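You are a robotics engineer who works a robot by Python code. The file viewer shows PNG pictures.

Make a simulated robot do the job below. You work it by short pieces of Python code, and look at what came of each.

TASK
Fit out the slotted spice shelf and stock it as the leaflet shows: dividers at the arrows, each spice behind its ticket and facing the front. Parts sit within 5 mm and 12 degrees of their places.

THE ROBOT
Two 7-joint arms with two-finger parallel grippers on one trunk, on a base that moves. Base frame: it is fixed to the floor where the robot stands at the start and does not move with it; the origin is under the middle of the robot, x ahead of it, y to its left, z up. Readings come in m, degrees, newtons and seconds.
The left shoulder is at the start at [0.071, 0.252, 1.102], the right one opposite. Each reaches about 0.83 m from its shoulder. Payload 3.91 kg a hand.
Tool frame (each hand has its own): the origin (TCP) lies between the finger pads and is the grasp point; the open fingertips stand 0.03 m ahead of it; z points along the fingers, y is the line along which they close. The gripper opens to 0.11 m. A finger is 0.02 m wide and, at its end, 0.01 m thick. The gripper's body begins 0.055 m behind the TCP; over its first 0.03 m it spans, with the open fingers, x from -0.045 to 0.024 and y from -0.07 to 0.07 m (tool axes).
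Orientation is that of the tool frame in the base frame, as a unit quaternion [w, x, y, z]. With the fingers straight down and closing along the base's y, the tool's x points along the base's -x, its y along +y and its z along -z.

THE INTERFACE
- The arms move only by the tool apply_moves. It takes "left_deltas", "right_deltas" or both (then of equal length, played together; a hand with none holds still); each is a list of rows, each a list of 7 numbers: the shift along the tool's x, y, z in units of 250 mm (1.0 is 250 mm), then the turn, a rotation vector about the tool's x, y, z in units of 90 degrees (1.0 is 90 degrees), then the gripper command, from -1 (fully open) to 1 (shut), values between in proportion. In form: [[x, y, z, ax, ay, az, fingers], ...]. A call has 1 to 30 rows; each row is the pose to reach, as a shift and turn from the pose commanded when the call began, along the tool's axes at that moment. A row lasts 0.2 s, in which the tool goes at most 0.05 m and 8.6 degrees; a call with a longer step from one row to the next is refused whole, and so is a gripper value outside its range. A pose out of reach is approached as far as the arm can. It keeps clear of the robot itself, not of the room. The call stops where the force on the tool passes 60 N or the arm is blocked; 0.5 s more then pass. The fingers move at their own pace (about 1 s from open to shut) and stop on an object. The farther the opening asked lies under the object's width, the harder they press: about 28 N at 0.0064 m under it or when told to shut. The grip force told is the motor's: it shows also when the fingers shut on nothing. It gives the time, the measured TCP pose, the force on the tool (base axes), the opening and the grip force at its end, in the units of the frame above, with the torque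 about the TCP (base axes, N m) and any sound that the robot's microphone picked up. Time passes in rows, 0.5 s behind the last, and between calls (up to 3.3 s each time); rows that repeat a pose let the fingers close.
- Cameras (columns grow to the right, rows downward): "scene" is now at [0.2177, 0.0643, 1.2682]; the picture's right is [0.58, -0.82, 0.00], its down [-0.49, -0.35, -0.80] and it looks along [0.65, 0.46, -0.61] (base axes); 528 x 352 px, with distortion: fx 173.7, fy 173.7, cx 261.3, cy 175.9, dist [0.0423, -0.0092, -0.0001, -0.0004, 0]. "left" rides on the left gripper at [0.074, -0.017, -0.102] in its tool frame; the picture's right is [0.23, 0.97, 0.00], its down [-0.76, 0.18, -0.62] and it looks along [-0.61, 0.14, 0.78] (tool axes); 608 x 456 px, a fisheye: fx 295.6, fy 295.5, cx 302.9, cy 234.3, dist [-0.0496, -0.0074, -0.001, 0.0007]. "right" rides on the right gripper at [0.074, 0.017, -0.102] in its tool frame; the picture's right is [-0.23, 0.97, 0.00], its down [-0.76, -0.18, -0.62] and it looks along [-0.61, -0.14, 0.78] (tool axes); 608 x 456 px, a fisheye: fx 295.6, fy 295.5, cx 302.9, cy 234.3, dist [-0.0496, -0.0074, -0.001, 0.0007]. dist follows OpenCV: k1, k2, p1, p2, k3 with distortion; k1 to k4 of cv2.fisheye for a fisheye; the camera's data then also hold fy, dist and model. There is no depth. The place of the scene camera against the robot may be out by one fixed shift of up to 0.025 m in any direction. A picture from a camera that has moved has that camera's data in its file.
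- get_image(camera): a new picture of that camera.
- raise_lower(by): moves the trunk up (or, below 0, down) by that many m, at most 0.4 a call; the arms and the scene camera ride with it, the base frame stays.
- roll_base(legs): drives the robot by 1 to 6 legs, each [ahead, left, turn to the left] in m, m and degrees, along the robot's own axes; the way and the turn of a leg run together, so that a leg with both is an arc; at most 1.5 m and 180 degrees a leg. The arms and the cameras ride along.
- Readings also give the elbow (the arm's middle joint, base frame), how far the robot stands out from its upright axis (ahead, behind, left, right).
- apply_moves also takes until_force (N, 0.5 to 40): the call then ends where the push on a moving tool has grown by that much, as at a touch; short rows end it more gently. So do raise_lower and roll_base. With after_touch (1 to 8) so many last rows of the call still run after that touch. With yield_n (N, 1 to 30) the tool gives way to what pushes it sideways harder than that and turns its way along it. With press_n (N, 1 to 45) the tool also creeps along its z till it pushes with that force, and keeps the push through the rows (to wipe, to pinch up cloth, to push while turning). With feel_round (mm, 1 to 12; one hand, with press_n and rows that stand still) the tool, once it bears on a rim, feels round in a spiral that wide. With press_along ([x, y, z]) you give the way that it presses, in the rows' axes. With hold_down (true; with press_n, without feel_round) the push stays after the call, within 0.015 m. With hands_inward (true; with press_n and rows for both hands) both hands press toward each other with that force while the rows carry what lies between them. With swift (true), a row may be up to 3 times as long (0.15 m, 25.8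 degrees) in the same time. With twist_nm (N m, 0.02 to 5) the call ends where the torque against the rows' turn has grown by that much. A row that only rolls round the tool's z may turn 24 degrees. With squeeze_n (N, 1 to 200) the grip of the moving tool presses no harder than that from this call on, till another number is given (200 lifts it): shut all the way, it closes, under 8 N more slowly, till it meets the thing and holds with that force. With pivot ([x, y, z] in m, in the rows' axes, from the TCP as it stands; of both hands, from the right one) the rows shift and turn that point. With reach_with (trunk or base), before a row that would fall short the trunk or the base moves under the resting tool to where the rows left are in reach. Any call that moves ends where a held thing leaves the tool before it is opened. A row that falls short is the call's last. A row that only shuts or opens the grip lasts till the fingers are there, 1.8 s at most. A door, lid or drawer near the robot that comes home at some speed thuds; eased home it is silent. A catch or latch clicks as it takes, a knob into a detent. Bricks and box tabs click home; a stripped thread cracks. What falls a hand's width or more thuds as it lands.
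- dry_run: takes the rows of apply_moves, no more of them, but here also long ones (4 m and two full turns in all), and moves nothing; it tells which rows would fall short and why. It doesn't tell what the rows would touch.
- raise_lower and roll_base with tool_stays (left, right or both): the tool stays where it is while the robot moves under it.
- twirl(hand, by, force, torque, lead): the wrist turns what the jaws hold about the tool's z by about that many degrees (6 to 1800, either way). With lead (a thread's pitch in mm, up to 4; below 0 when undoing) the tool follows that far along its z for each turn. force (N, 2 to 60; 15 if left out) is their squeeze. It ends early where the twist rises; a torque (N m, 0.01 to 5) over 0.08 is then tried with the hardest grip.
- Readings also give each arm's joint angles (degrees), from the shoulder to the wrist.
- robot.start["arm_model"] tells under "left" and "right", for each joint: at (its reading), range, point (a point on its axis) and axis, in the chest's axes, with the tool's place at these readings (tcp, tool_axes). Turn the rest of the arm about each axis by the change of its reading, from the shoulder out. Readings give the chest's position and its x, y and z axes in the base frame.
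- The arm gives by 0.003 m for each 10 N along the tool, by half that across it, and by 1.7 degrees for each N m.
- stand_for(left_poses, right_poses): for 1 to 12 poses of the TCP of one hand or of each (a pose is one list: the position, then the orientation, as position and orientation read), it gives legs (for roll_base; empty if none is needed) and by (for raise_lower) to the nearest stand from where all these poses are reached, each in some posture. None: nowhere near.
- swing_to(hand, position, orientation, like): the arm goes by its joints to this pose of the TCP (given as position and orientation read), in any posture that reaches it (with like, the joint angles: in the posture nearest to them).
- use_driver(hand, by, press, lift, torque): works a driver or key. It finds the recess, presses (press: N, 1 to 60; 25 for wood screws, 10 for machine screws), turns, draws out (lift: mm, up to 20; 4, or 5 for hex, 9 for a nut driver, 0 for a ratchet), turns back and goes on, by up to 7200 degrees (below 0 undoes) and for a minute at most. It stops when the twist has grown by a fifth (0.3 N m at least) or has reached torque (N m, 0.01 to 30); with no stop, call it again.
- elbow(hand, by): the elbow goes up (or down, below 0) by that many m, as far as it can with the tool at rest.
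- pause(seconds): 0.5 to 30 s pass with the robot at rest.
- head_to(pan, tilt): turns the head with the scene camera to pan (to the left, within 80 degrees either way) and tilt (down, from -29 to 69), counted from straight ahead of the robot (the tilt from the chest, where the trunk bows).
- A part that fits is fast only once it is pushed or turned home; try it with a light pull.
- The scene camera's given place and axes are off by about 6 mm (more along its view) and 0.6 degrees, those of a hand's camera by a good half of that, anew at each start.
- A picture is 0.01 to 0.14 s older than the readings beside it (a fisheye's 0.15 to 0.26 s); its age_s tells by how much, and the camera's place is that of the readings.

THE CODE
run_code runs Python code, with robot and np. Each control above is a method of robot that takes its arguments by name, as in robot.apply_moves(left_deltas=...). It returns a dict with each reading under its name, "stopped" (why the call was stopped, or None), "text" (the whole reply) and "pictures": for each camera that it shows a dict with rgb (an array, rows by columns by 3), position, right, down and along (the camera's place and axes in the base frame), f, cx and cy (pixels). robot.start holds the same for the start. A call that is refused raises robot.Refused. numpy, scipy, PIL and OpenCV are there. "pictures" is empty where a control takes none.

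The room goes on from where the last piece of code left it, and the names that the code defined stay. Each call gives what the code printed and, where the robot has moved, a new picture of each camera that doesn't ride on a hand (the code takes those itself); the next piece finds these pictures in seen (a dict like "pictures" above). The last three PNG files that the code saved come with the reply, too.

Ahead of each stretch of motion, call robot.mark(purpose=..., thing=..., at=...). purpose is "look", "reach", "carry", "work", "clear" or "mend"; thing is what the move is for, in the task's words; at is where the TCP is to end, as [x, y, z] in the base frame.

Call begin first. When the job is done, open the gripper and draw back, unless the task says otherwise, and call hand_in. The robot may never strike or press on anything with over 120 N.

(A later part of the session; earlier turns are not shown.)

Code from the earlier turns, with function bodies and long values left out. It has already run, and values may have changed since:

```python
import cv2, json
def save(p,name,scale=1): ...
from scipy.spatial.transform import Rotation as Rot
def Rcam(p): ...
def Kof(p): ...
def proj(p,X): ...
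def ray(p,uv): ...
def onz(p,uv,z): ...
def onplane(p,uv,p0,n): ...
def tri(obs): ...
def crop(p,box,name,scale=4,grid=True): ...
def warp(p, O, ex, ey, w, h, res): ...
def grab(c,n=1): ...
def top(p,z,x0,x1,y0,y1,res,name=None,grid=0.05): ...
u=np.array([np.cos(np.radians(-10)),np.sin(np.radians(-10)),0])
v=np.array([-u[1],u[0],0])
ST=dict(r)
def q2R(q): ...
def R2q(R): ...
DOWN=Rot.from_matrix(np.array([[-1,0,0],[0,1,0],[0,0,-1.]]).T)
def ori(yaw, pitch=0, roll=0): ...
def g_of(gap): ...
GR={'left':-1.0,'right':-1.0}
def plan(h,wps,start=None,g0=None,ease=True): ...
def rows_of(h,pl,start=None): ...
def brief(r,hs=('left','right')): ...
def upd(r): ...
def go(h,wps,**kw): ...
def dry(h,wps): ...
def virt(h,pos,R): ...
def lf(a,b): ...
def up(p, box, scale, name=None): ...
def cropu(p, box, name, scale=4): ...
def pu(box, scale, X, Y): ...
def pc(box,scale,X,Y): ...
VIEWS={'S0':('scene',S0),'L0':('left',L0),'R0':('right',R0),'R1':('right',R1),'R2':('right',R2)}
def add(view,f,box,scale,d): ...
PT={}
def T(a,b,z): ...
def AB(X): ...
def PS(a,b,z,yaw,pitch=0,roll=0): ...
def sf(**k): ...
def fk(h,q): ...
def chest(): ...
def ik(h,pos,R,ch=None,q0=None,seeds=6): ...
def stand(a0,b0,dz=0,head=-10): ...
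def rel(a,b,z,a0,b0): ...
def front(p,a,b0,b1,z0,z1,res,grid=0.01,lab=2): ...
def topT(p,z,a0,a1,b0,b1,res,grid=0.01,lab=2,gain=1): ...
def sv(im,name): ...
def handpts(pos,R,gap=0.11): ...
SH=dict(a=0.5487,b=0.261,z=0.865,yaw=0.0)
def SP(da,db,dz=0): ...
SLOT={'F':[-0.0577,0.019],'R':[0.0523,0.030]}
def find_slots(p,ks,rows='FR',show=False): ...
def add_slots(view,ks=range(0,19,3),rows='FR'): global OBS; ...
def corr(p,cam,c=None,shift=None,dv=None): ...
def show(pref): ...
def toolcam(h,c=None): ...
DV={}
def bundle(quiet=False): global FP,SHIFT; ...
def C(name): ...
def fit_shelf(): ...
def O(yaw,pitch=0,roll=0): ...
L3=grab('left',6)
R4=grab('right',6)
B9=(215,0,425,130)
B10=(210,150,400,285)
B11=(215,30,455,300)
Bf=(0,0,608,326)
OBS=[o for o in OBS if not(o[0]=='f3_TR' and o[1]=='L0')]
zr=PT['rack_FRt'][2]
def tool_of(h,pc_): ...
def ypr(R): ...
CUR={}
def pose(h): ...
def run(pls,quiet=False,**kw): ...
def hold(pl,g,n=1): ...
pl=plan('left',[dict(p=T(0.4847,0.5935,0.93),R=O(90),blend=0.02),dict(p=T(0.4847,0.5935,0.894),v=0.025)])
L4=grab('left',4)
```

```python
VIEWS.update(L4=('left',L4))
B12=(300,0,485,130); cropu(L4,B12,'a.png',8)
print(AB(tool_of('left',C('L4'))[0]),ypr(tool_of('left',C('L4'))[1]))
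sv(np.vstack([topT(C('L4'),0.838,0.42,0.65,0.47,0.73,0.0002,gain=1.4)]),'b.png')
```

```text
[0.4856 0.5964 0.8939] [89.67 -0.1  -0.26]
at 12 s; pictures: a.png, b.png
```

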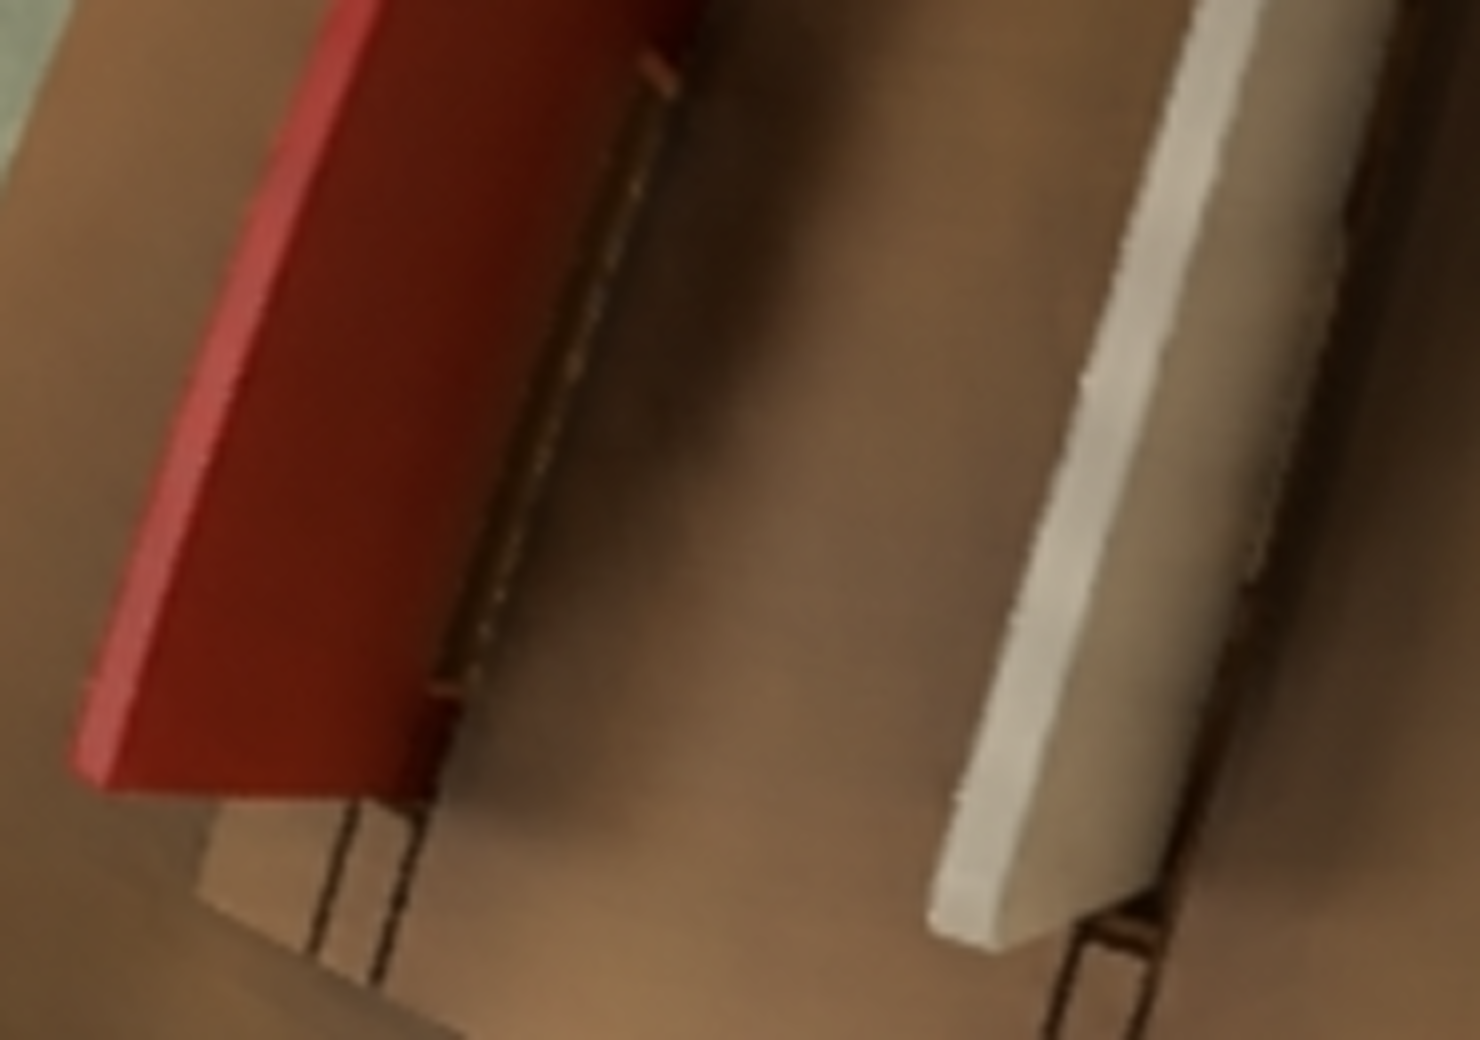

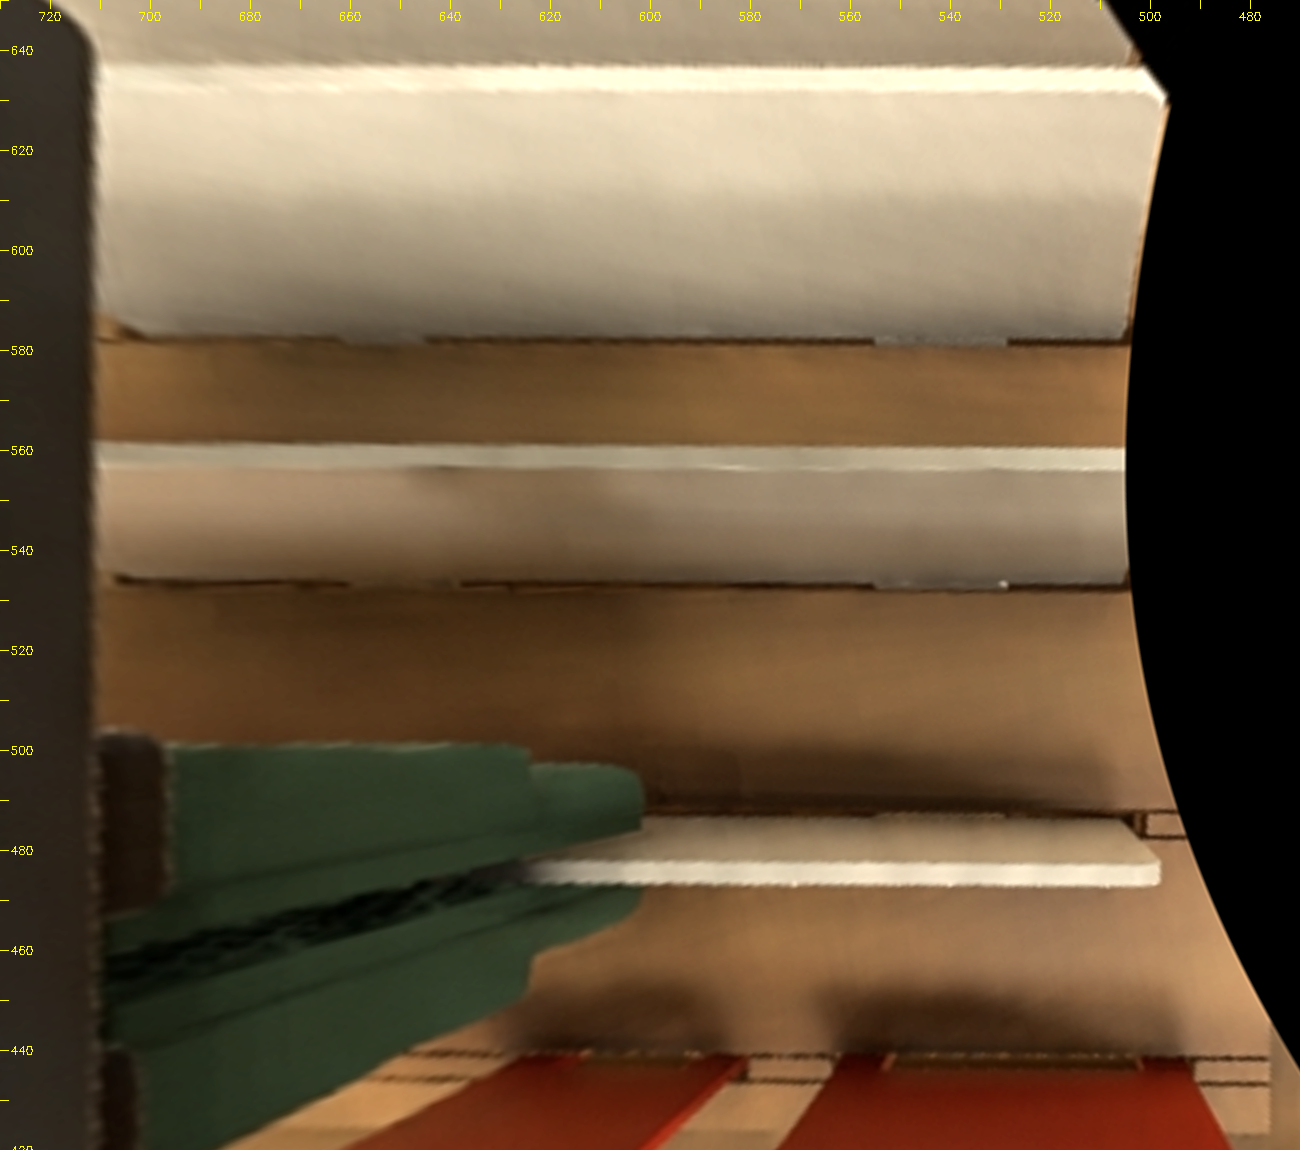

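```python
add('L4',pu,B12,8,{'f3_TR':(90,780),'rack_FRt':(196,893),'g1_R':(1120,948)})
add('L4',pu,Bf,2.4,{'f3_TL':(443,374),'f2_TR':(488,284),'f2_TL':(567,128)})
add('L3',pu,B9,7,{'g1_R':(665,733)})
OBS=list({(o[0],o[1]):o for o in OBS}.values())
bundle(); fit_shelf(); show(('f','g','rack'))
CUR['left']=tool_of('left',C('L4')); p0,R0_=CUR['left']; print(AB(p0),ypr(R0_))
def slot_b(k): return 0.108-0.012*k
hov=SP(0.0523-0.0545,slot_b(16),0.092)
wL=[dict(p=p0+[0,0,0.075],v=0.03,blend=0.04),dict(p=SP(0,slot_b(16)+0.06,0.125),R=O(180),blend=0.05),dict(p=hov,v=0.03)]
d=dry('left',wL)
```

```text
scene [ 0.5696  1.0154 -3.1059] [ 0.3265  0.1305 -0.6436]
left [-0.3372 -1.0885  1.5079] [-0.1516  0.1294  0.0542]
right [ 0.5833  0.7785 -7.5212] [ 0.1904  0.1479 -0.4771]
shift [-13.9534 -15.1119   6.0341] finger [0.0097 0.0263] res [-1.6 -0.3 -0.6  0.5  0.1  0.   0.2  0.1] [ 0.3  0.4  0.6 -1.1  0.  -0.2  0.2  1. ]
S0 rms 0.42 dv [-0.1  0.3 -0.2] [-0.05 -0.01 -0.  ] [('rail_FR', 1.5)]
L0 rms 0.42 dv [ 0.1  0.2 -0.3] [-0.    0.06  0.04] []
R0 rms 0.41 dv [-0.4  0.1  0.1] [-0.01 -0.08 -0.07] []
R1 rms 0.41 dv [ 0.1 -0.1 -1. ] [ 0.05 -0.01  0.09] [('rB_FL', 1.3)]
S2 rms 0.17 dv [ 0.1 -0.3  0.1] [ 0.06  0.02 -0.01] []
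L2 rms 0.44 dv [ 0.5 -0.1  0.7] [ 0.01 -0.01 -0.  ] [('d1_TR', 1.5)]
L3 rms 0.47 dv [-0.1  0.1 -0.6] [ 0.   -0.01  0.02] []
R4 rms 0.47 dv [-0.2 -0.   0.7] [-0.02  0.06 -0.04] []
L4 rms 0.31 dv [ 0.1 -0.4 -0. ] [-0.01  0.03 -0.05] []
{'a': 0.5439, 'b': 0.2603, 'z': 0.8703, 'yaw': -0.0803} rms mm 0.20270416225300977
f1_TL [0.434  0.7161 0.8854]
f2_TL [0.4406 0.624  0.886 ]
f2_TR [0.4405 0.5808 0.8859]
f3_TL [0.4401 0.5602 0.8864]
f3_TR [0.4403 0.4933 0.8864]
rack_FRb [0.4237 0.4745 0.8242]
f1_TR [0.4332 0.6567 0.8874]
rack_FRt [0.4239 0.4761 0.8382]
g1_R [0.485  0.5005 0.8366]
[0.4855 0.596  0.8936] [89.73 -0.11 -0.27]
17 rows: every row is in reach
at 12 s; pictures: scene
```

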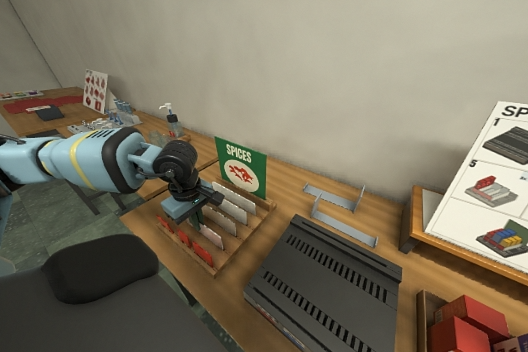

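```python
hov=SP(0.0523-0.0545,slot_b(16),0.086)
wL=[dict(p=p0+[0,0,0.085],v=0.03,blend=0.04),dict(p=SP(0,slot_b(16)+0.04,0.115),R=O(180),blend=0.04),dict(p=hov,v=0.03)]
robot.mark(purpose='carry',thing='first divider',at=SP(-0.002,slot_b(16),0.057).tolist())
r=go('left',wL)
L5=grab('left',6); R5=grab('right',6); VIEWS.update(L5=('left',L5),R5=('right',R5))
up(L5,(0,130,608,456),2.4,'a.png'); cropu(R5,B11,'b.png',5)
```

```text
t=15.6 stopped=None {}
  left abz [0.5406 0.1742 0.9571] ypr [179.67  -0.12  -0.1 ] | aim [0.5416 0.1763 0.9563] F [ 0.1 -0.3 -1. ] T [-0.01  0.01  0.03] gap 0.0021 grip 28.0 J [136   5 -99 100 -75  80  92]
at 16 s; pictures: scene, a.png, b.png
```

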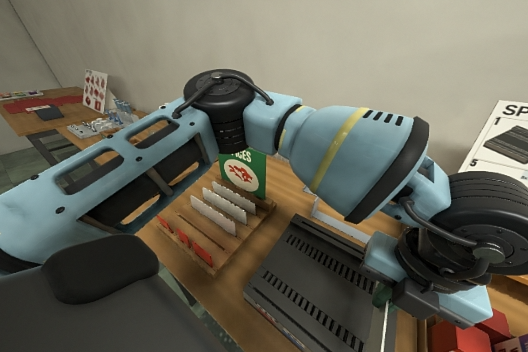

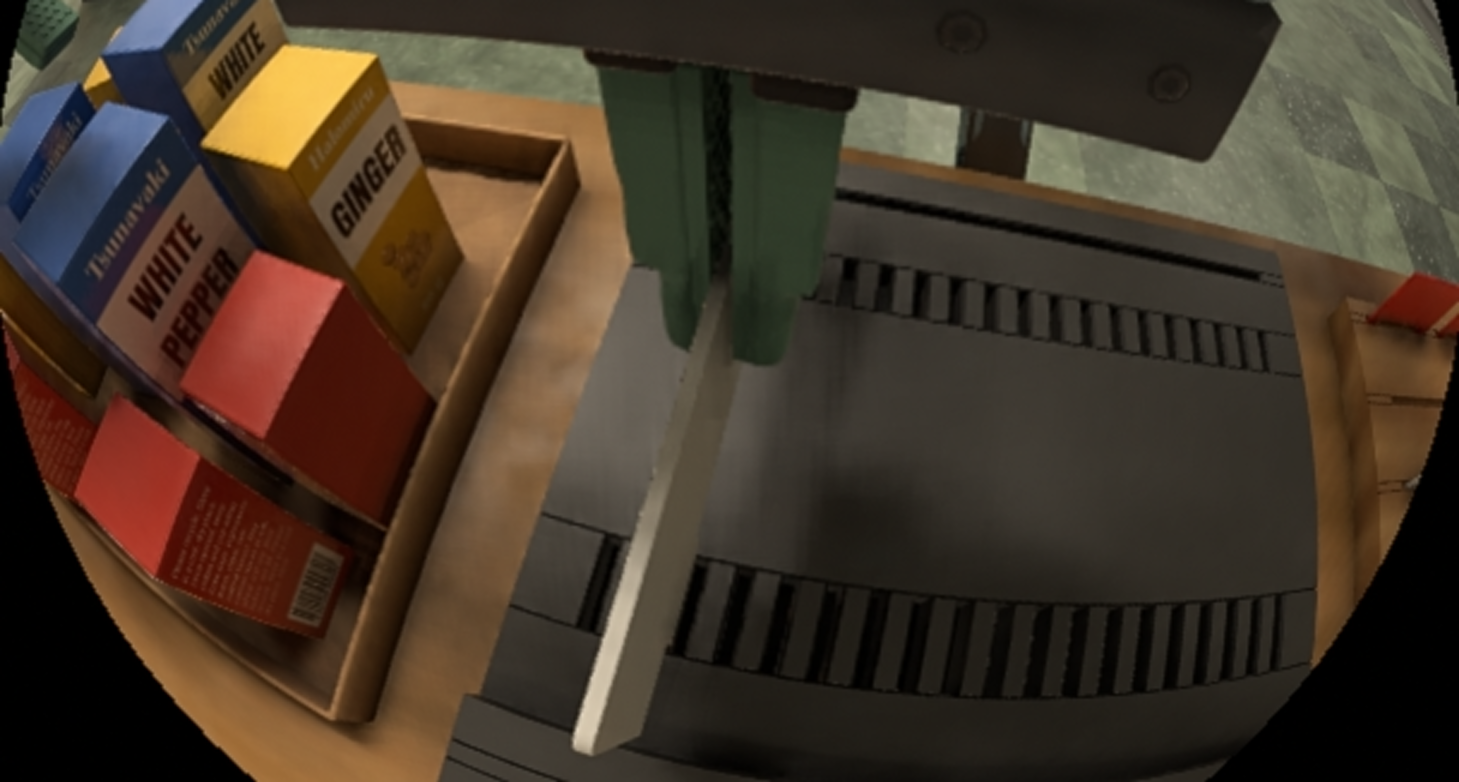

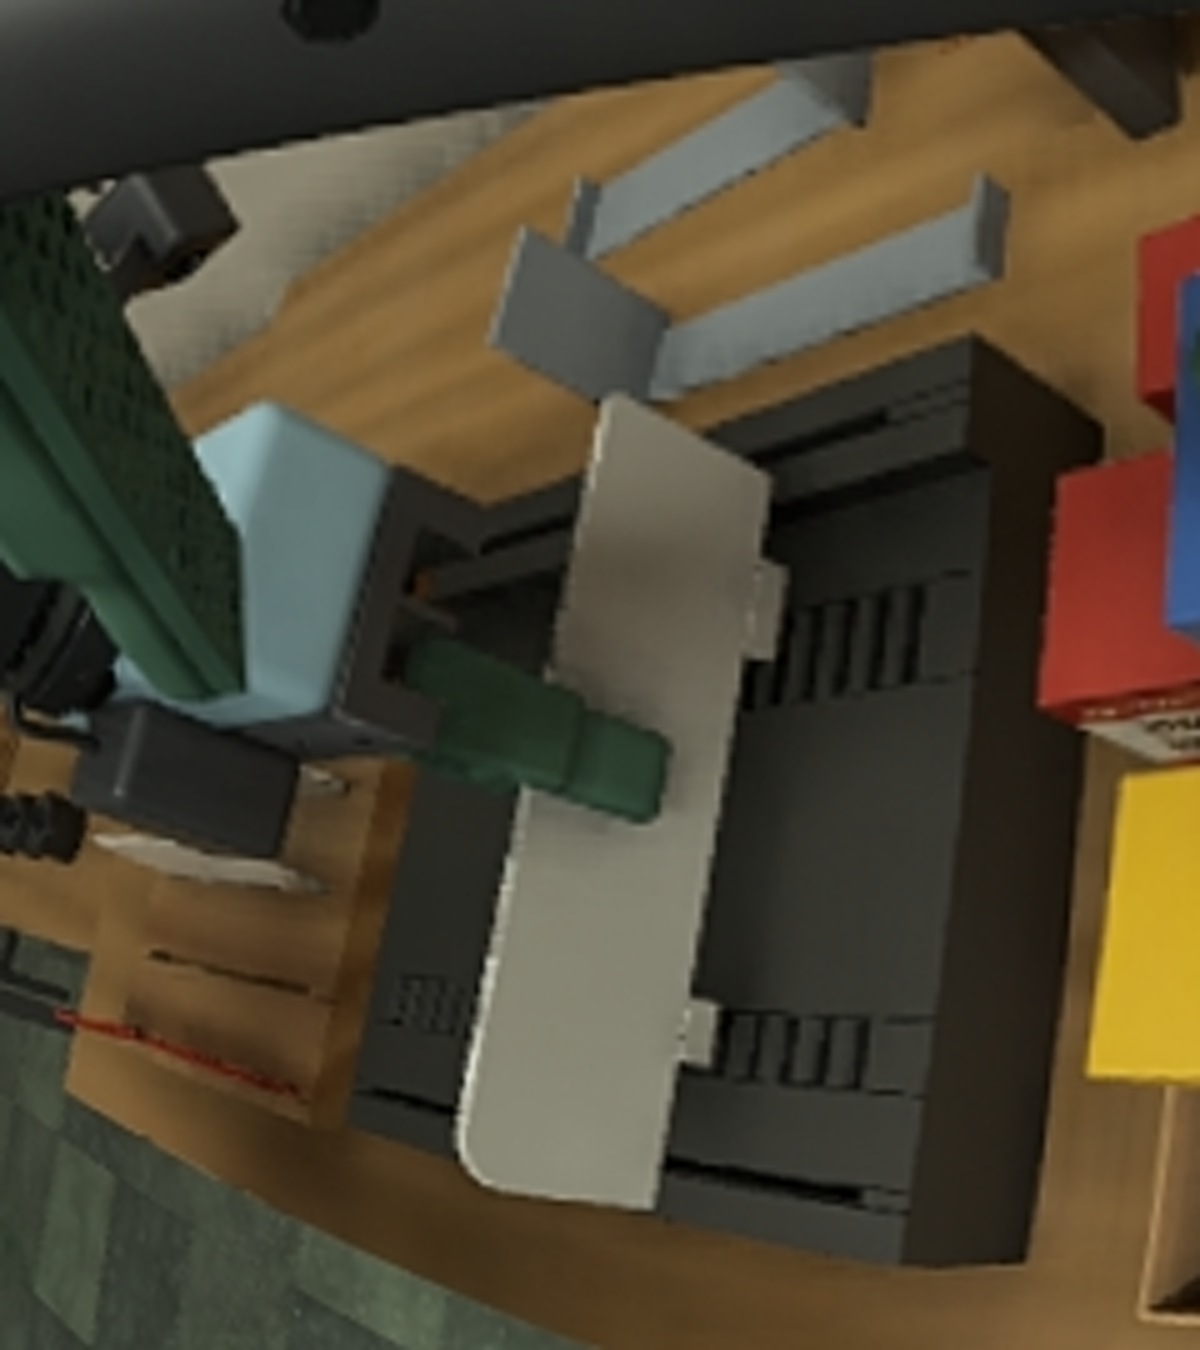

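```python
def side(p,b,a0,a1,z0,z1,res,grid=0.01,lab=2,gain=1):
    im=warp(p,T(a0,b,z1),u,[0,0,-1],a1-a0,z1-z0,res).copy()
    if gain!=1: im=np.clip(im.astype(float)*gain,0,255).astype(np.uint8)
    for k in range(int(np.ceil(a0/grid)),int(np.floor(a1/grid))+1):
        j=int(round((k*grid-a0)/res)); cv2.line(im,(j,0),(j,8),(255,255,0),1)
        if k%lab==0: cv2.putText(im,'%d'%round(k*grid*1000),(j-12,20),0,0.38,(255,255,0),1)
    for k in range(int(np.ceil(z0/grid)),int(np.floor(z1/grid))+1):
        i=int(round((z1-k*grid)/res)); cv2.line(im,(0,i),(8,i),(255,255,0),1)
        if k%lab==0: cv2.putText(im,'%d'%round(k*grid*1000),(10,i+4),0,0.38,(255,255,0),1)
    return im
def marks_top(im,a1,b1,res,ks=range(19),rows='FR',col=(0,255,0),w=0.0025):
    for row in rows:
        ac,ln=SLOT[row]
        for k in ks:
            for da in(-ln/2,ln/2):
                for db in(-w,w):
                    A=AB(SP(ac+da,slot_b(k)+db)); cv2.circle(im,(int(round((b1-A[1])/res)),int(round((a1-A[0])/res))),1,col,-1)
    return im
tp,tR=tool_of('left',C('L5')); print(AB(tp),ypr(tR))
im=topT(C('L5'),SH['z'],0.43,0.65,0.12,0.40,0.0002,gain=2.5); sv(marks_top(im,0.65,0.40,0.0002),'a.png')
sv(side(C('R5'),AB(tp)[1]-0.0015,0.42,0.66,0.85,0.98,0.0002,gain=1.5),'b.png')
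```

```text
[0.5397 0.1748 0.957 ] [179.87  -0.12  -0.07]
at 16 s; pictures: a.png, b.png
```

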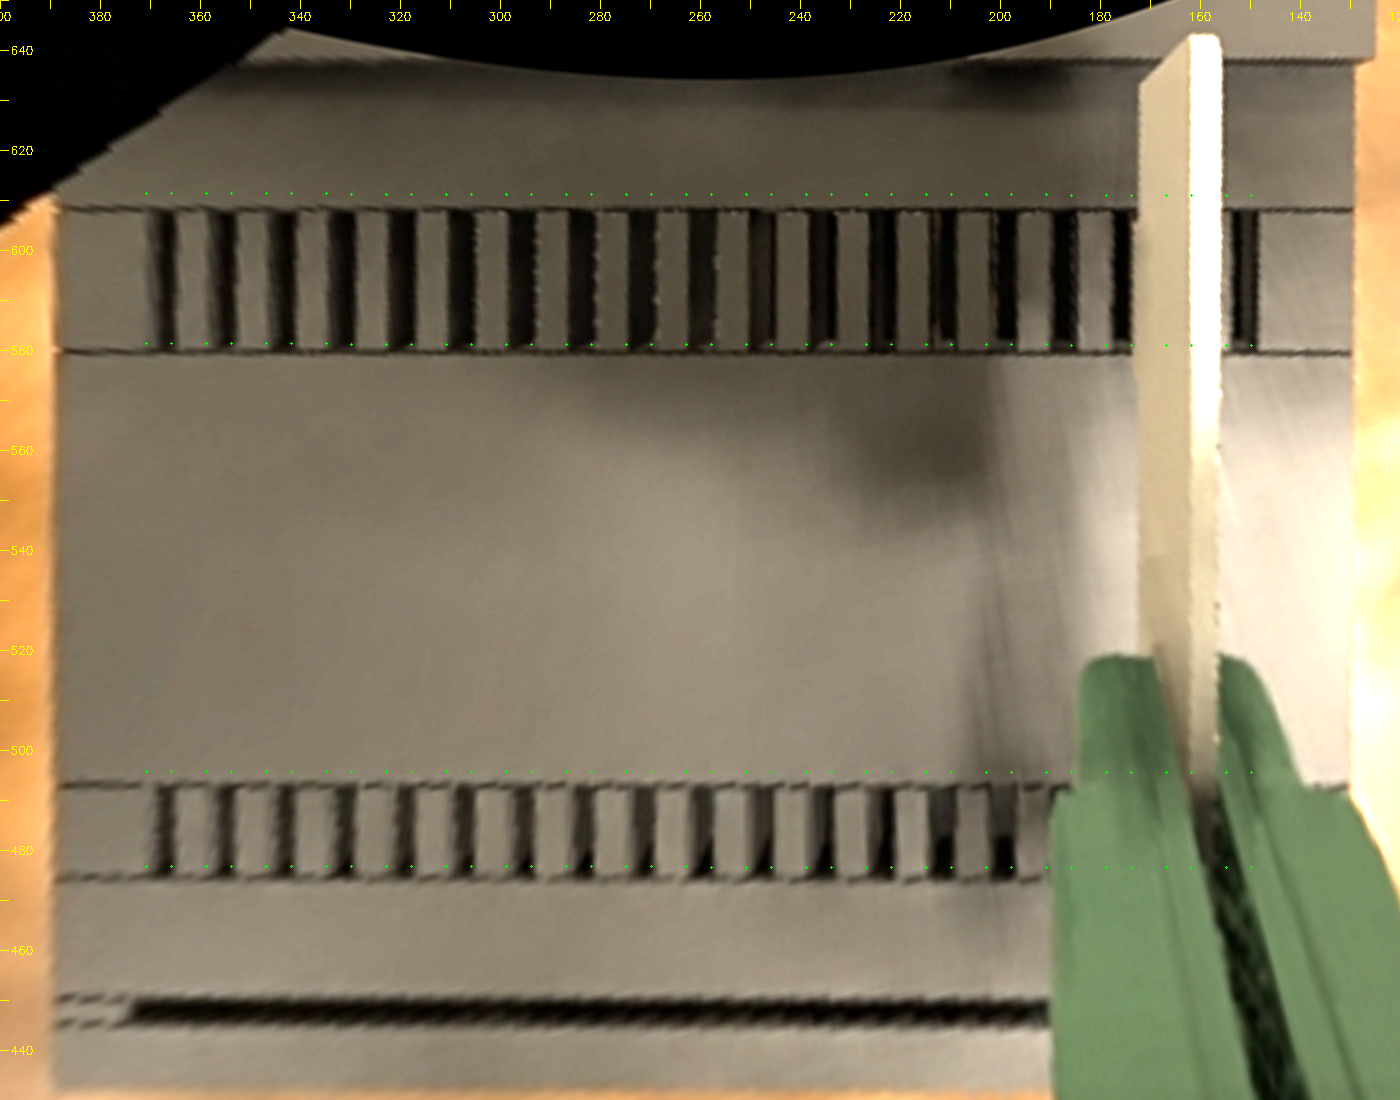

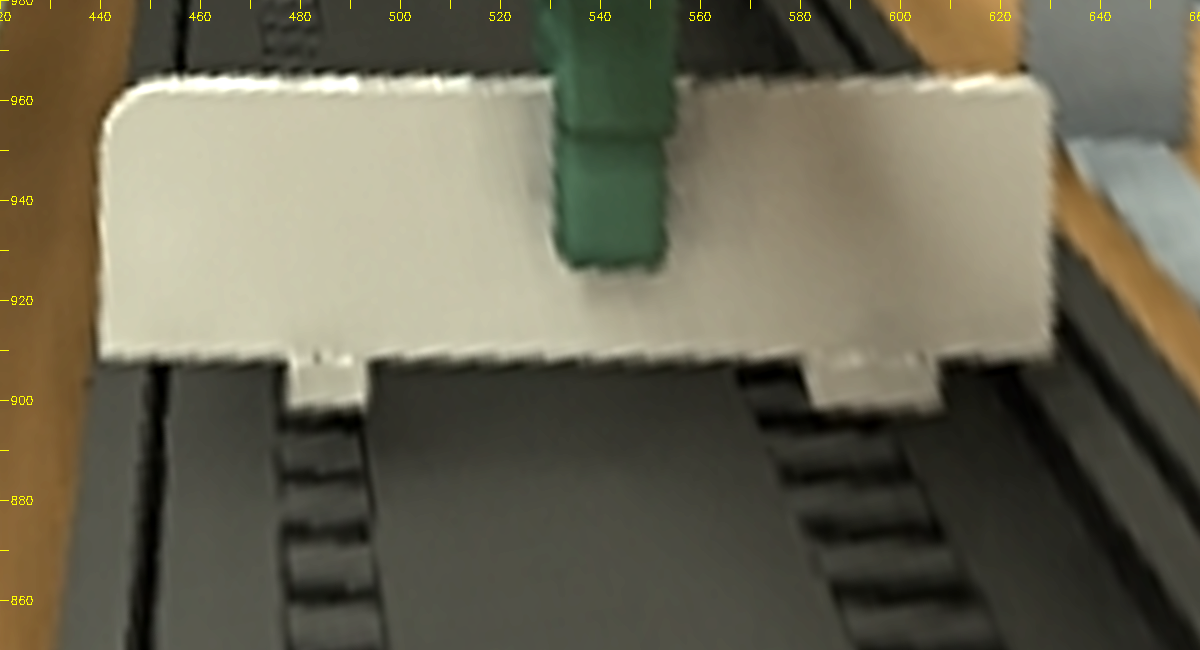

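```python
from scipy.ndimage import gaussian_filter1d
SLOT={'F':[-0.0572,0.0186],'R':[0.0522,0.0286]}
def samp(p,X):
    uv=proj(p,X.reshape(-1,3)).astype(np.float32).reshape(X.shape[:-1]+(2,))
    g=p['rgb'].astype(np.float32).mean(2)
    return cv2.remap(g,uv[...,0],uv[...,1],cv2.INTER_CUBIC,borderValue=np.nan),uv
def peak(y,x,lo,hi):
    m=np.where((x>=lo)&(x<=hi))[0]; i=m[np.argmax(y[m])]
    if i in(m[0],m[-1]): return None
    d=0.5*(y[i-1]-y[i+1])/(y[i-1]-2*y[i]+y[i+1]); return x[i]+d*(x[1]-x[0])
def edge_slots(p,ks,rows='FR',off=(0,0)):
    out={}
    for row in rows:
        ac,ln=SLOT[row]
        for k in ks:
            c=SP(ac+off[0],slot_b(k)+off[1])
            xb=np.arange(-0.007,0.00701,0.0001); xa=np.linspace(-0.3,0.3,15)*ln
            im,uv=samp(p,c+xa[:,None,None]*u+xb[None,:,None]*v)
            if np.isnan(im).any() or (np.hypot(uv[...,0]-303,uv[...,1]-228)>300).any(): continue
            g=gaussian_filter1d(np.log(im.mean(0)+15),3,order=1)
            e1=peak(-g,xb,-0.0053,-0.0003); e2=peak(g,xb,0.0003,0.0053)
            if e1 is None or e2 is None or not 0.0035<e2-e1<0.0068: continue
            cb=(e1+e2)/2; xa=np.arange(-ln/2-0.005,ln/2+0.005,0.0001); xb=cb+np.r_[np.linspace(-0.0075,-0.0045,7),np.linspace(0.0045,0.0075,7)]
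            im,uv=samp(p,c+xa[None,:,None]*u+xb[:,None,None]*v)
            if np.isnan(im).any(): continue
            g=gaussian_filter1d(im.mean(0),4,order=2)
            f1=peak(g,xa,-ln/2-0.0035,-ln/2+0.0035); f2=peak(g,xa,ln/2-0.0035,ln/2+0.0035)
            if f1 is None or f2 is None or abs(f2-f1-ln)>0.0012: continue
            X=c+u*(f1+f2)/2+v*cb
            out['slot%s%d'%(row,k)]=(proj(p,X)[0],X-SP(ac,slot_b(k)),e2-e1,f2-f1)
    return out
def add_edges(view,ks=range(0,19),rows='FR',off=(0,0),skip=()):
    global OBS
    f=edge_slots(C(view),ks,rows,off); f={k:x for k,x in f.items() if k not in skip}
    OBS=[o for o in OBS if not(o[1]==view and o[0].startswith('slot'))]
    for k,x in f.items(): OBS.append((k,view,tuple(x[0])))
    for k,x in f.items(): print(k,np.round(AB(x[1])[:2]*1000,2),round(x[2]*1000,1),round(x[3]*1000,1),end=' | ')
    print(); return f
f=add_edges('L5',ks=[0,3,6,9,12,13,14,15,18],off=(-0.002,-0.001),skip=('slotF15','slotF18'))
for vw in('L0','L2','R1','R0','S0','S2'): add_slots(vw,ks=[0,3,6,9,12,13,14,15,18])
add('L5',pu,Bf,2.4,{'rail_FR':(466,693),'sh_FL':(1277,253),'rack_FRt':(1348,298),'rB_FL':(201,455),'rB_BL':(156,577),'rB_BR':(74,499),'rB_FR':(118,394),'rA_FL':(341,280),'rA_FR':(257,250),'rA_BR':(180,387),'rA_BL':(263,439),'yA_FL':(377,53),'yA_FR':(285,44),'yA_BL':(290,170),'yA_BR':(200,147),'bB_FL':(169,117),'bB_FR':(108,101),'yA_FLb':(465,258)})
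bundle(); fit_shelf()
```

```text
slotF9 [-3.13 -1.13] 3.5 18.8 | slotF13 [-3.25 -0.69] 5.2 18.6 | slotF14 [-3.2  -0.67] 5.2 18.4 | slotR3 [-2.27 -0.5 ] 5.3 28.6 | slotR6 [-2.2  -0.49] 5.2 28.7 | slotR9 [-2.21 -0.54] 5.3 28.6 | slotR12 [-2.21 -0.71] 5.4 28.6 | slotR13 [-2.19 -0.71] 5.4 28.6 | slotR14 [-2.22 -1.58] 3.6 28.6 | slotR15 [-2.22 -1.3 ] 4.9 28.7 | slotR18 [-2.18 -1.29] 4.8 28.6 | 
L0 18 mean offset a,b mm [-0.1786 -0.089 ] sd [0.3871 0.2583]
L2 18 mean offset a,b mm [-0.1576 -0.0364] sd [0.384  0.2749]
R1 17 mean offset a,b mm [-0.1577 -0.0264] sd [0.492  0.3107]
R0 6 mean offset a,b mm [-1.142   0.1568] sd [0.5369 0.1472]
S0 18 mean offset a,b mm [-0.2384  0.1175] sd [0.5289 0.2048]
S2 16 mean offset a,b mm [-0.2661  0.0546] sd [0.4689 0.1779]
scene [ 0.585   1.0496 -3.1032] [ 0.314   0.1499 -0.6198]
left [-0.4989 -1.6582  1.2823] [-0.1467  0.1773  0.0928]
right [ 0.7407  0.0499 -7.6531] [ 0.1472  0.0912 -0.4305]
shift [-14.0794 -15.3491   5.8284] finger [0.0098 0.0271] res [-2.1 -0.2 -1.1  0.7  0.8  0.5  0.8  0.6] [-0.2  0.7  0.1 -0.8  0.4  0.1  0.7  1.3]
S0 rms 0.46 dv [-0.1  0.3 -0.1] [-0.04 -0.02  0.02] [('rA_FL', 1.6), ('rail_FR', 1.5)]
L0 rms 0.45 dv [-0.   0.2 -0.3] [-0.01  0.01  0.06] []
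R0 rms 0.44 dv [-0.5  0.   0. ] [-0.   -0.07 -0.07] []
R1 rms 0.43 dv [ 0.2 -0.3 -1.3] [ 0.08 -0.02  0.09] [('rB_FL', 1.6)]
S2 rms 0.16 dv [ 0.1 -0.3  0.1] [ 0.05  0.03 -0.04] []
L2 rms 0.45 dv [ 0.1 -0.   0.8] [ 0.02 -0.07 -0.01] [('d1_TR', 1.6)]
L3 rms 0.46 dv [ 0.1  0.1 -0.7] [-0.01 -0.    0.04] []
R4 rms 0.46 dv [-0.1 -0.2  0.5] [-0.02  0.06 -0.03] []
L4 rms 0.29 dv [ 0.4 -0.3 -0.1] [-0.01  0.05 -0.03] []
L5 rms 0.37 dv [-0.2 -1.  -0.4] [ 0.06  0.07 -0.04] []
{'a': 0.5432, 'b': 0.2598, 'z': 0.8704, 'yaw': -0.0988} rms mm 0.22058346075405916
at 16 s; pictures: none, as the robot has not moved
```

```python
def relmove(h,d,yaw=0,**k):
    p,R=pose(h); return dict(p=p+T(*d),R=Rot.from_euler('z',yaw,degrees=True)*R,**k)
r=go('left',[relmove('left',(-0.0004,0.0011,-0.0195),v=0.015)])
L6=grab('left',6); R6=grab('right',4); VIEWS.update(L6=('left',L6),R6=('right',R6))
DV['R6']=DV['R5']=DV['R4']
tp,tR=tool_of('left',C('L6')); print(AB(tp),ypr(tR),AB(C('L6')['position']))
f=edge_slots(C('L6'),range(8,19),'FR')
for k,x in f.items(): print(k,np.round(AB(x[1])[:2]*1000,2),round(x[2]*1000,1),round(x[3]*1000,1),end=' | ')
im=topT(C('L6'),SH['z'],0.55,0.64,0.135,0.235,0.0001,gain=2.5); sv(marks_top(im,0.64,0.235,0.0001,w=0.0027),'a.png')
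sv(side(C('R6'),AB(tp)[1]-0.0015,0.42,0.66,0.85,0.96,0.0002,gain=1.5),'b.png')
```

```text
t=16.5 stopped=None {}
  left abz [0.5393 0.1771 0.9366] ypr [179.67  -0.11   0.01] | aim [0.5412 0.1774 0.9368] F [-0.2  0.3  0.4] T [-0.02 -0.    0.  ] gap 0.0021 grip 27.9 J [ 134    5 -101  100  -77   79   93]
[0.5393 0.1793 0.9365] [179.68  -0.06   0.04] [0.6137 0.1956 1.0369]
slotF9 [1.4  0.96] 3.6 18.1 | slotF10 [1.4  1.28] 3.9 18.2 | slotF17 [-2.06 -0.92] 5.3 19.2 | slotR8 [0.5  1.44] 5.2 28.2 | slotR9 [0.47 1.56] 5.3 28.1 | slotR10 [0.47 1.74] 5.4 28.1 | slotR11 [0.47 1.92] 5.4 28.1 | slotR12 [0.46 2.03] 5.4 28.2 | slotR13 [0.46 2.19] 5.5 28.2 | slotR15 [0.42 2.22] 5.7 28.2 |
at 17 s; pictures: scene, a.png, b.png
```

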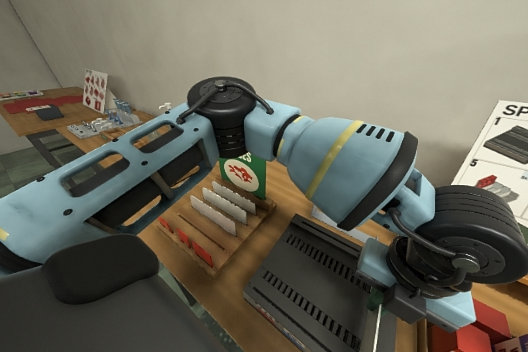

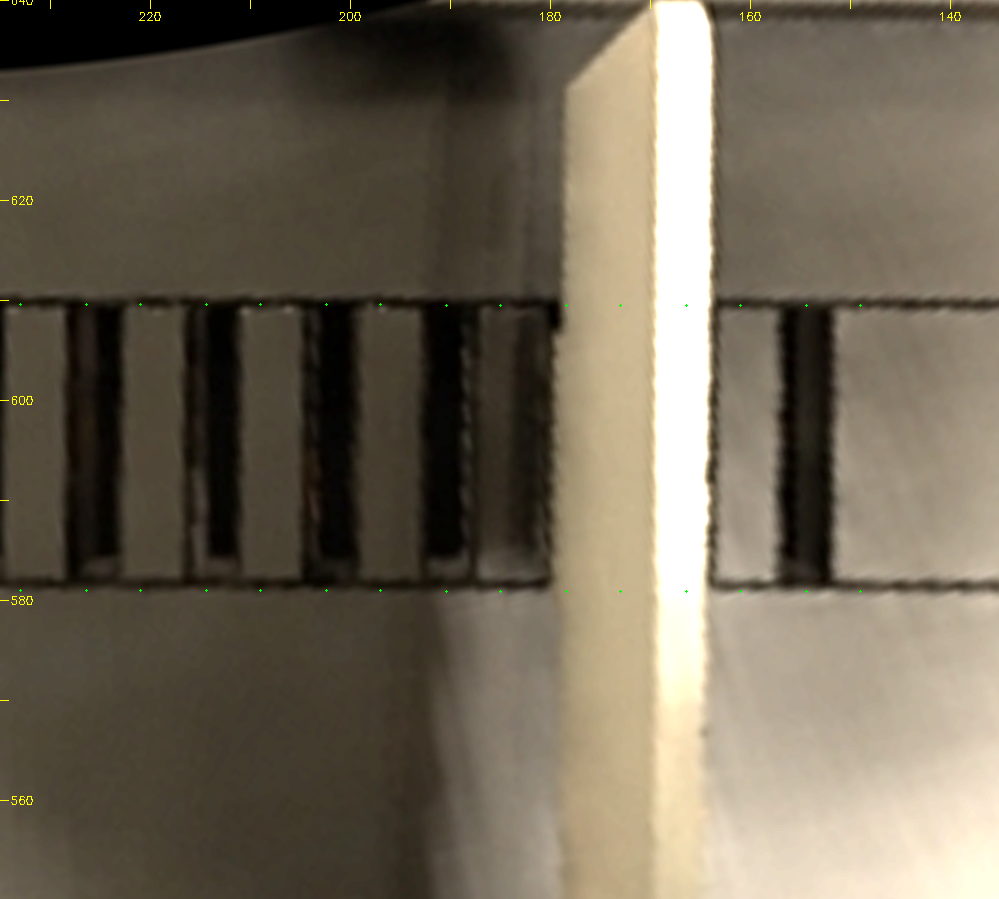

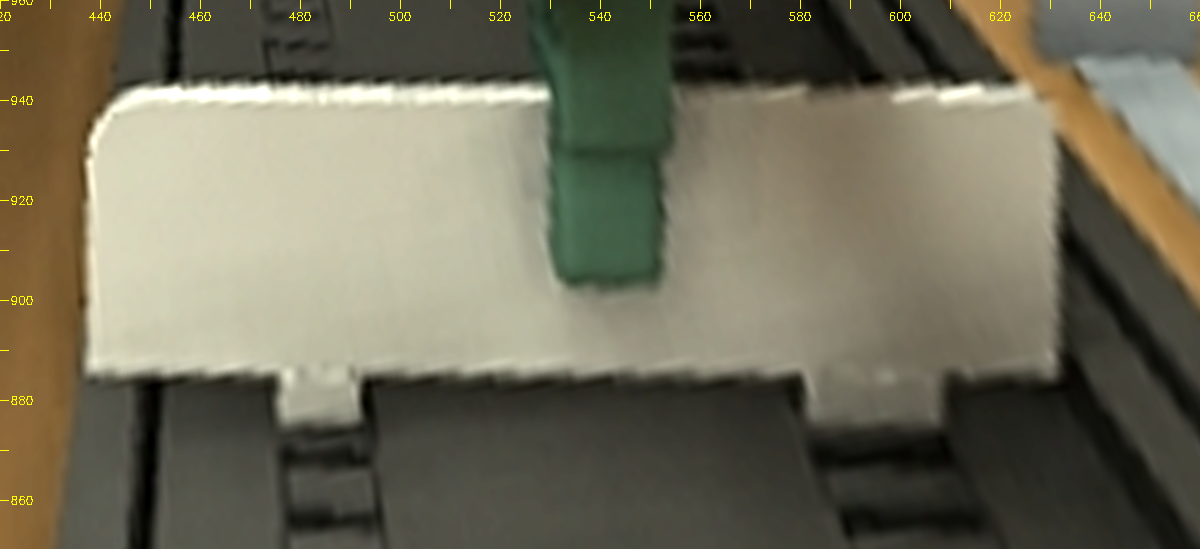

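```python
p,R=pose('left'); R2_=Rot.from_euler('z',0.3,degrees=True)*R; d=T(0.0013,-0.0009,0)
pl=[(p+d+[0,0,-z],R2_,1.0) for z in(0.001,0.004,0.008,0.012,0.015,0.018)]
r=run({'left':pl},until_force=5)
L7=grab('left',4); R7=grab('right',4); VIEWS.update(L7=('left',L7),R7=('right',R7)); DV['R7']=DV['R4']
tp,tR=tool_of('left',C('L7')); print(AB(tp),ypr(tR))
im=topT(C('L7'),SH['z']-0.002,0.55,0.64,0.135,0.235,0.0001,gain=2.5); sv(im,'a.png')
sv(side(C('R7'),0.1745,0.42,0.66,0.85,0.96,0.0002,gain=1.5),'b.png')
```

```text
t=18.4 stopped=stopped in row 6 (left hand): the force on the tool changed by as much as was asked; the commanded pose now lies on the row's line, as far along as the tool got {'stopped in row 6 (left hand)': "the force on the tool changed by as much as was asked; the commanded pose now lies on the row's line, as far along as the tool got"}
  left abz [0.5402 0.1752 0.9255] ypr [-179.98   -0.12   -0.1 ] | aim [0.5425 0.1765 0.9188] F [-0.2 -1.1 -0.1] T [ 0.02 -0.02  0.04] gap 0.0021 grip 27.8 J [ 131    5 -101  100  -80   78   93]
[0.5411 0.1774 0.9262] [-179.81   -0.1     0.07]
at 18 s; pictures: scene, a.png, b.png
```

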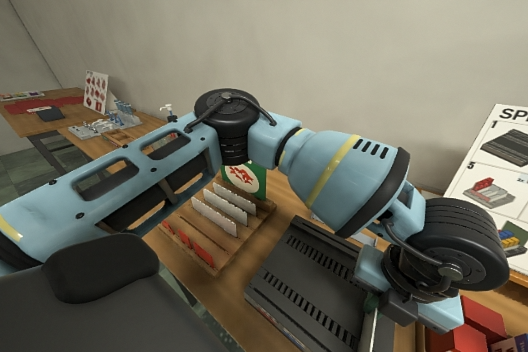

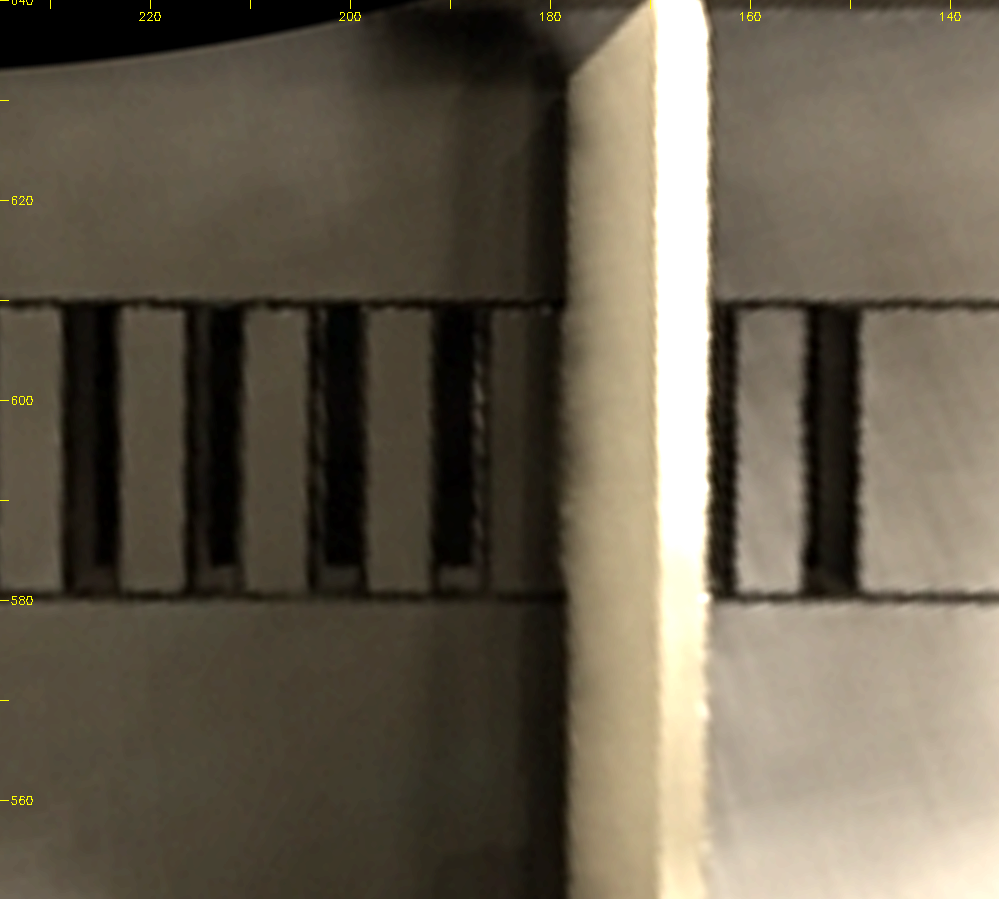

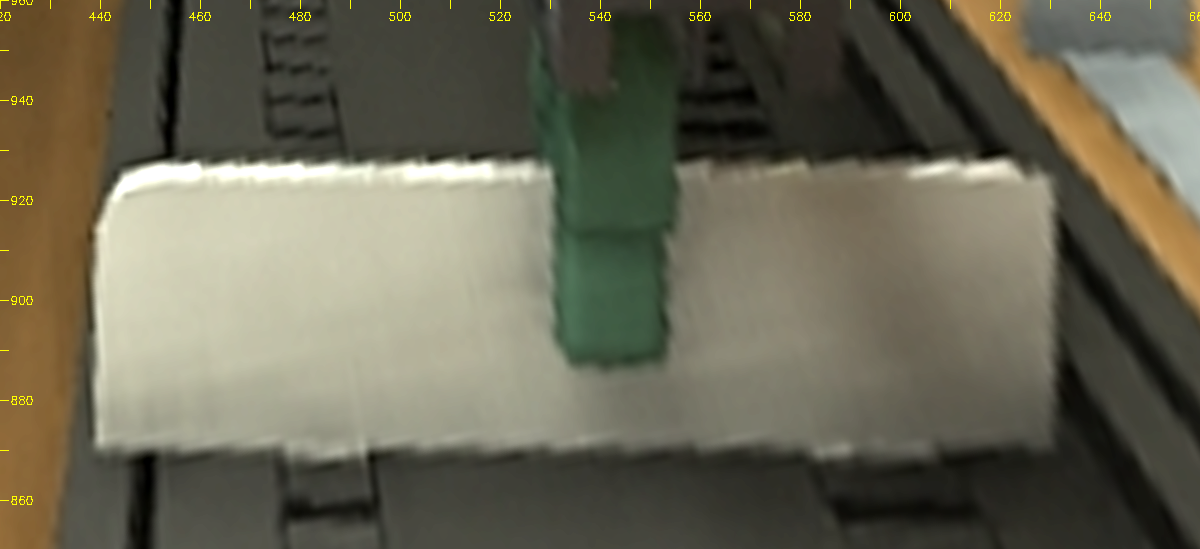

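```python
GAP_D=g_of(0.03)
def release_and(h,g,wps,n=2):
    p,R=pose(h); return [(p,R,g)]*n+plan(h,wps,g0=g)
CUR['left']=(SP(0.0523-0.0545,slot_b(16),0.054),O(180))
p,R=pose('left')
robot.mark(purpose='clear',thing='first divider',at=(p+[0,0,0.06]).tolist())
GA=[0.4850,0.5335,0.5822,0.6308]
def to_rack(i,b=0.5935):
    p,R=pose('left')
    return [dict(p=p+[0,0,0.075],v=0.035,blend=0.035),dict(p=T(GA[i],b,0.985),R=O(90),blend=0.04),dict(p=T(GA[i],b,0.894),v=0.03)]
pl=release_and('left',GAP_D,to_rack(1))
def run_marked(h,pl,isplit,mark2,**kw):
    # the mark changes between two calls only where the hand stands anyway
    run({h:pl[:isplit]},quiet=True); robot.mark(**mark2); return run({h:pl[isplit:]},**kw)
print(len(pl))
r=run_marked('left',pl,2,dict(purpose='reach',thing='second divider',at=T(GA[1],0.5935,0.894).tolist()))
def newview(name,h,n=4):
    p=grab(h,n); VIEWS[name]=(h,p); return C(name)
def rack_meas(pc_,i,z=0.8375):
    xa=np.arange(-0.008,0.008,0.0001); xb=np.linspace(0.489,0.497,12)
    im,uv=samp(pc_,(GA[i]+xa)[None,:,None]*u+xb[:,None,None]*v+[0,0,z]); g=gaussian_filter1d(np.nanmean(im,0),3,order=2)
    s=g[:-50]+g[50:]; return (xa[np.argmax(s)]+0.0025)
pc_=newview('L8','left'); tp,tR=tool_of('left',pc_); print(AB(tp),ypr(tR),'groove off',rack_meas(pc_,1))
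sv(topT(pc_,0.8375,0.47,0.66,0.47,0.70,0.0002,gain=1.4),'a.png')
R8=newview('R8','right'); cropu(R8,B11,'b.png',3.5)
```

```text
19
t=23.3 stopped=None {}
  left abz [0.531  0.5921 0.8948] ypr [90.34 -0.09 -0.07] | aim [0.5335 0.5935 0.894 ] F [-0.1 -0.8  0.1] T [ 0.02 -0.04  0.  ] gap 0.03 grip 0.1 J [121  77 -98 125 -93  85 -42]
[0.5326 0.5929 0.8943] [90.24 -0.04  0.1 ] groove off 0.0003999999999999642
at 23 s; pictures: scene, a.png, b.png
```

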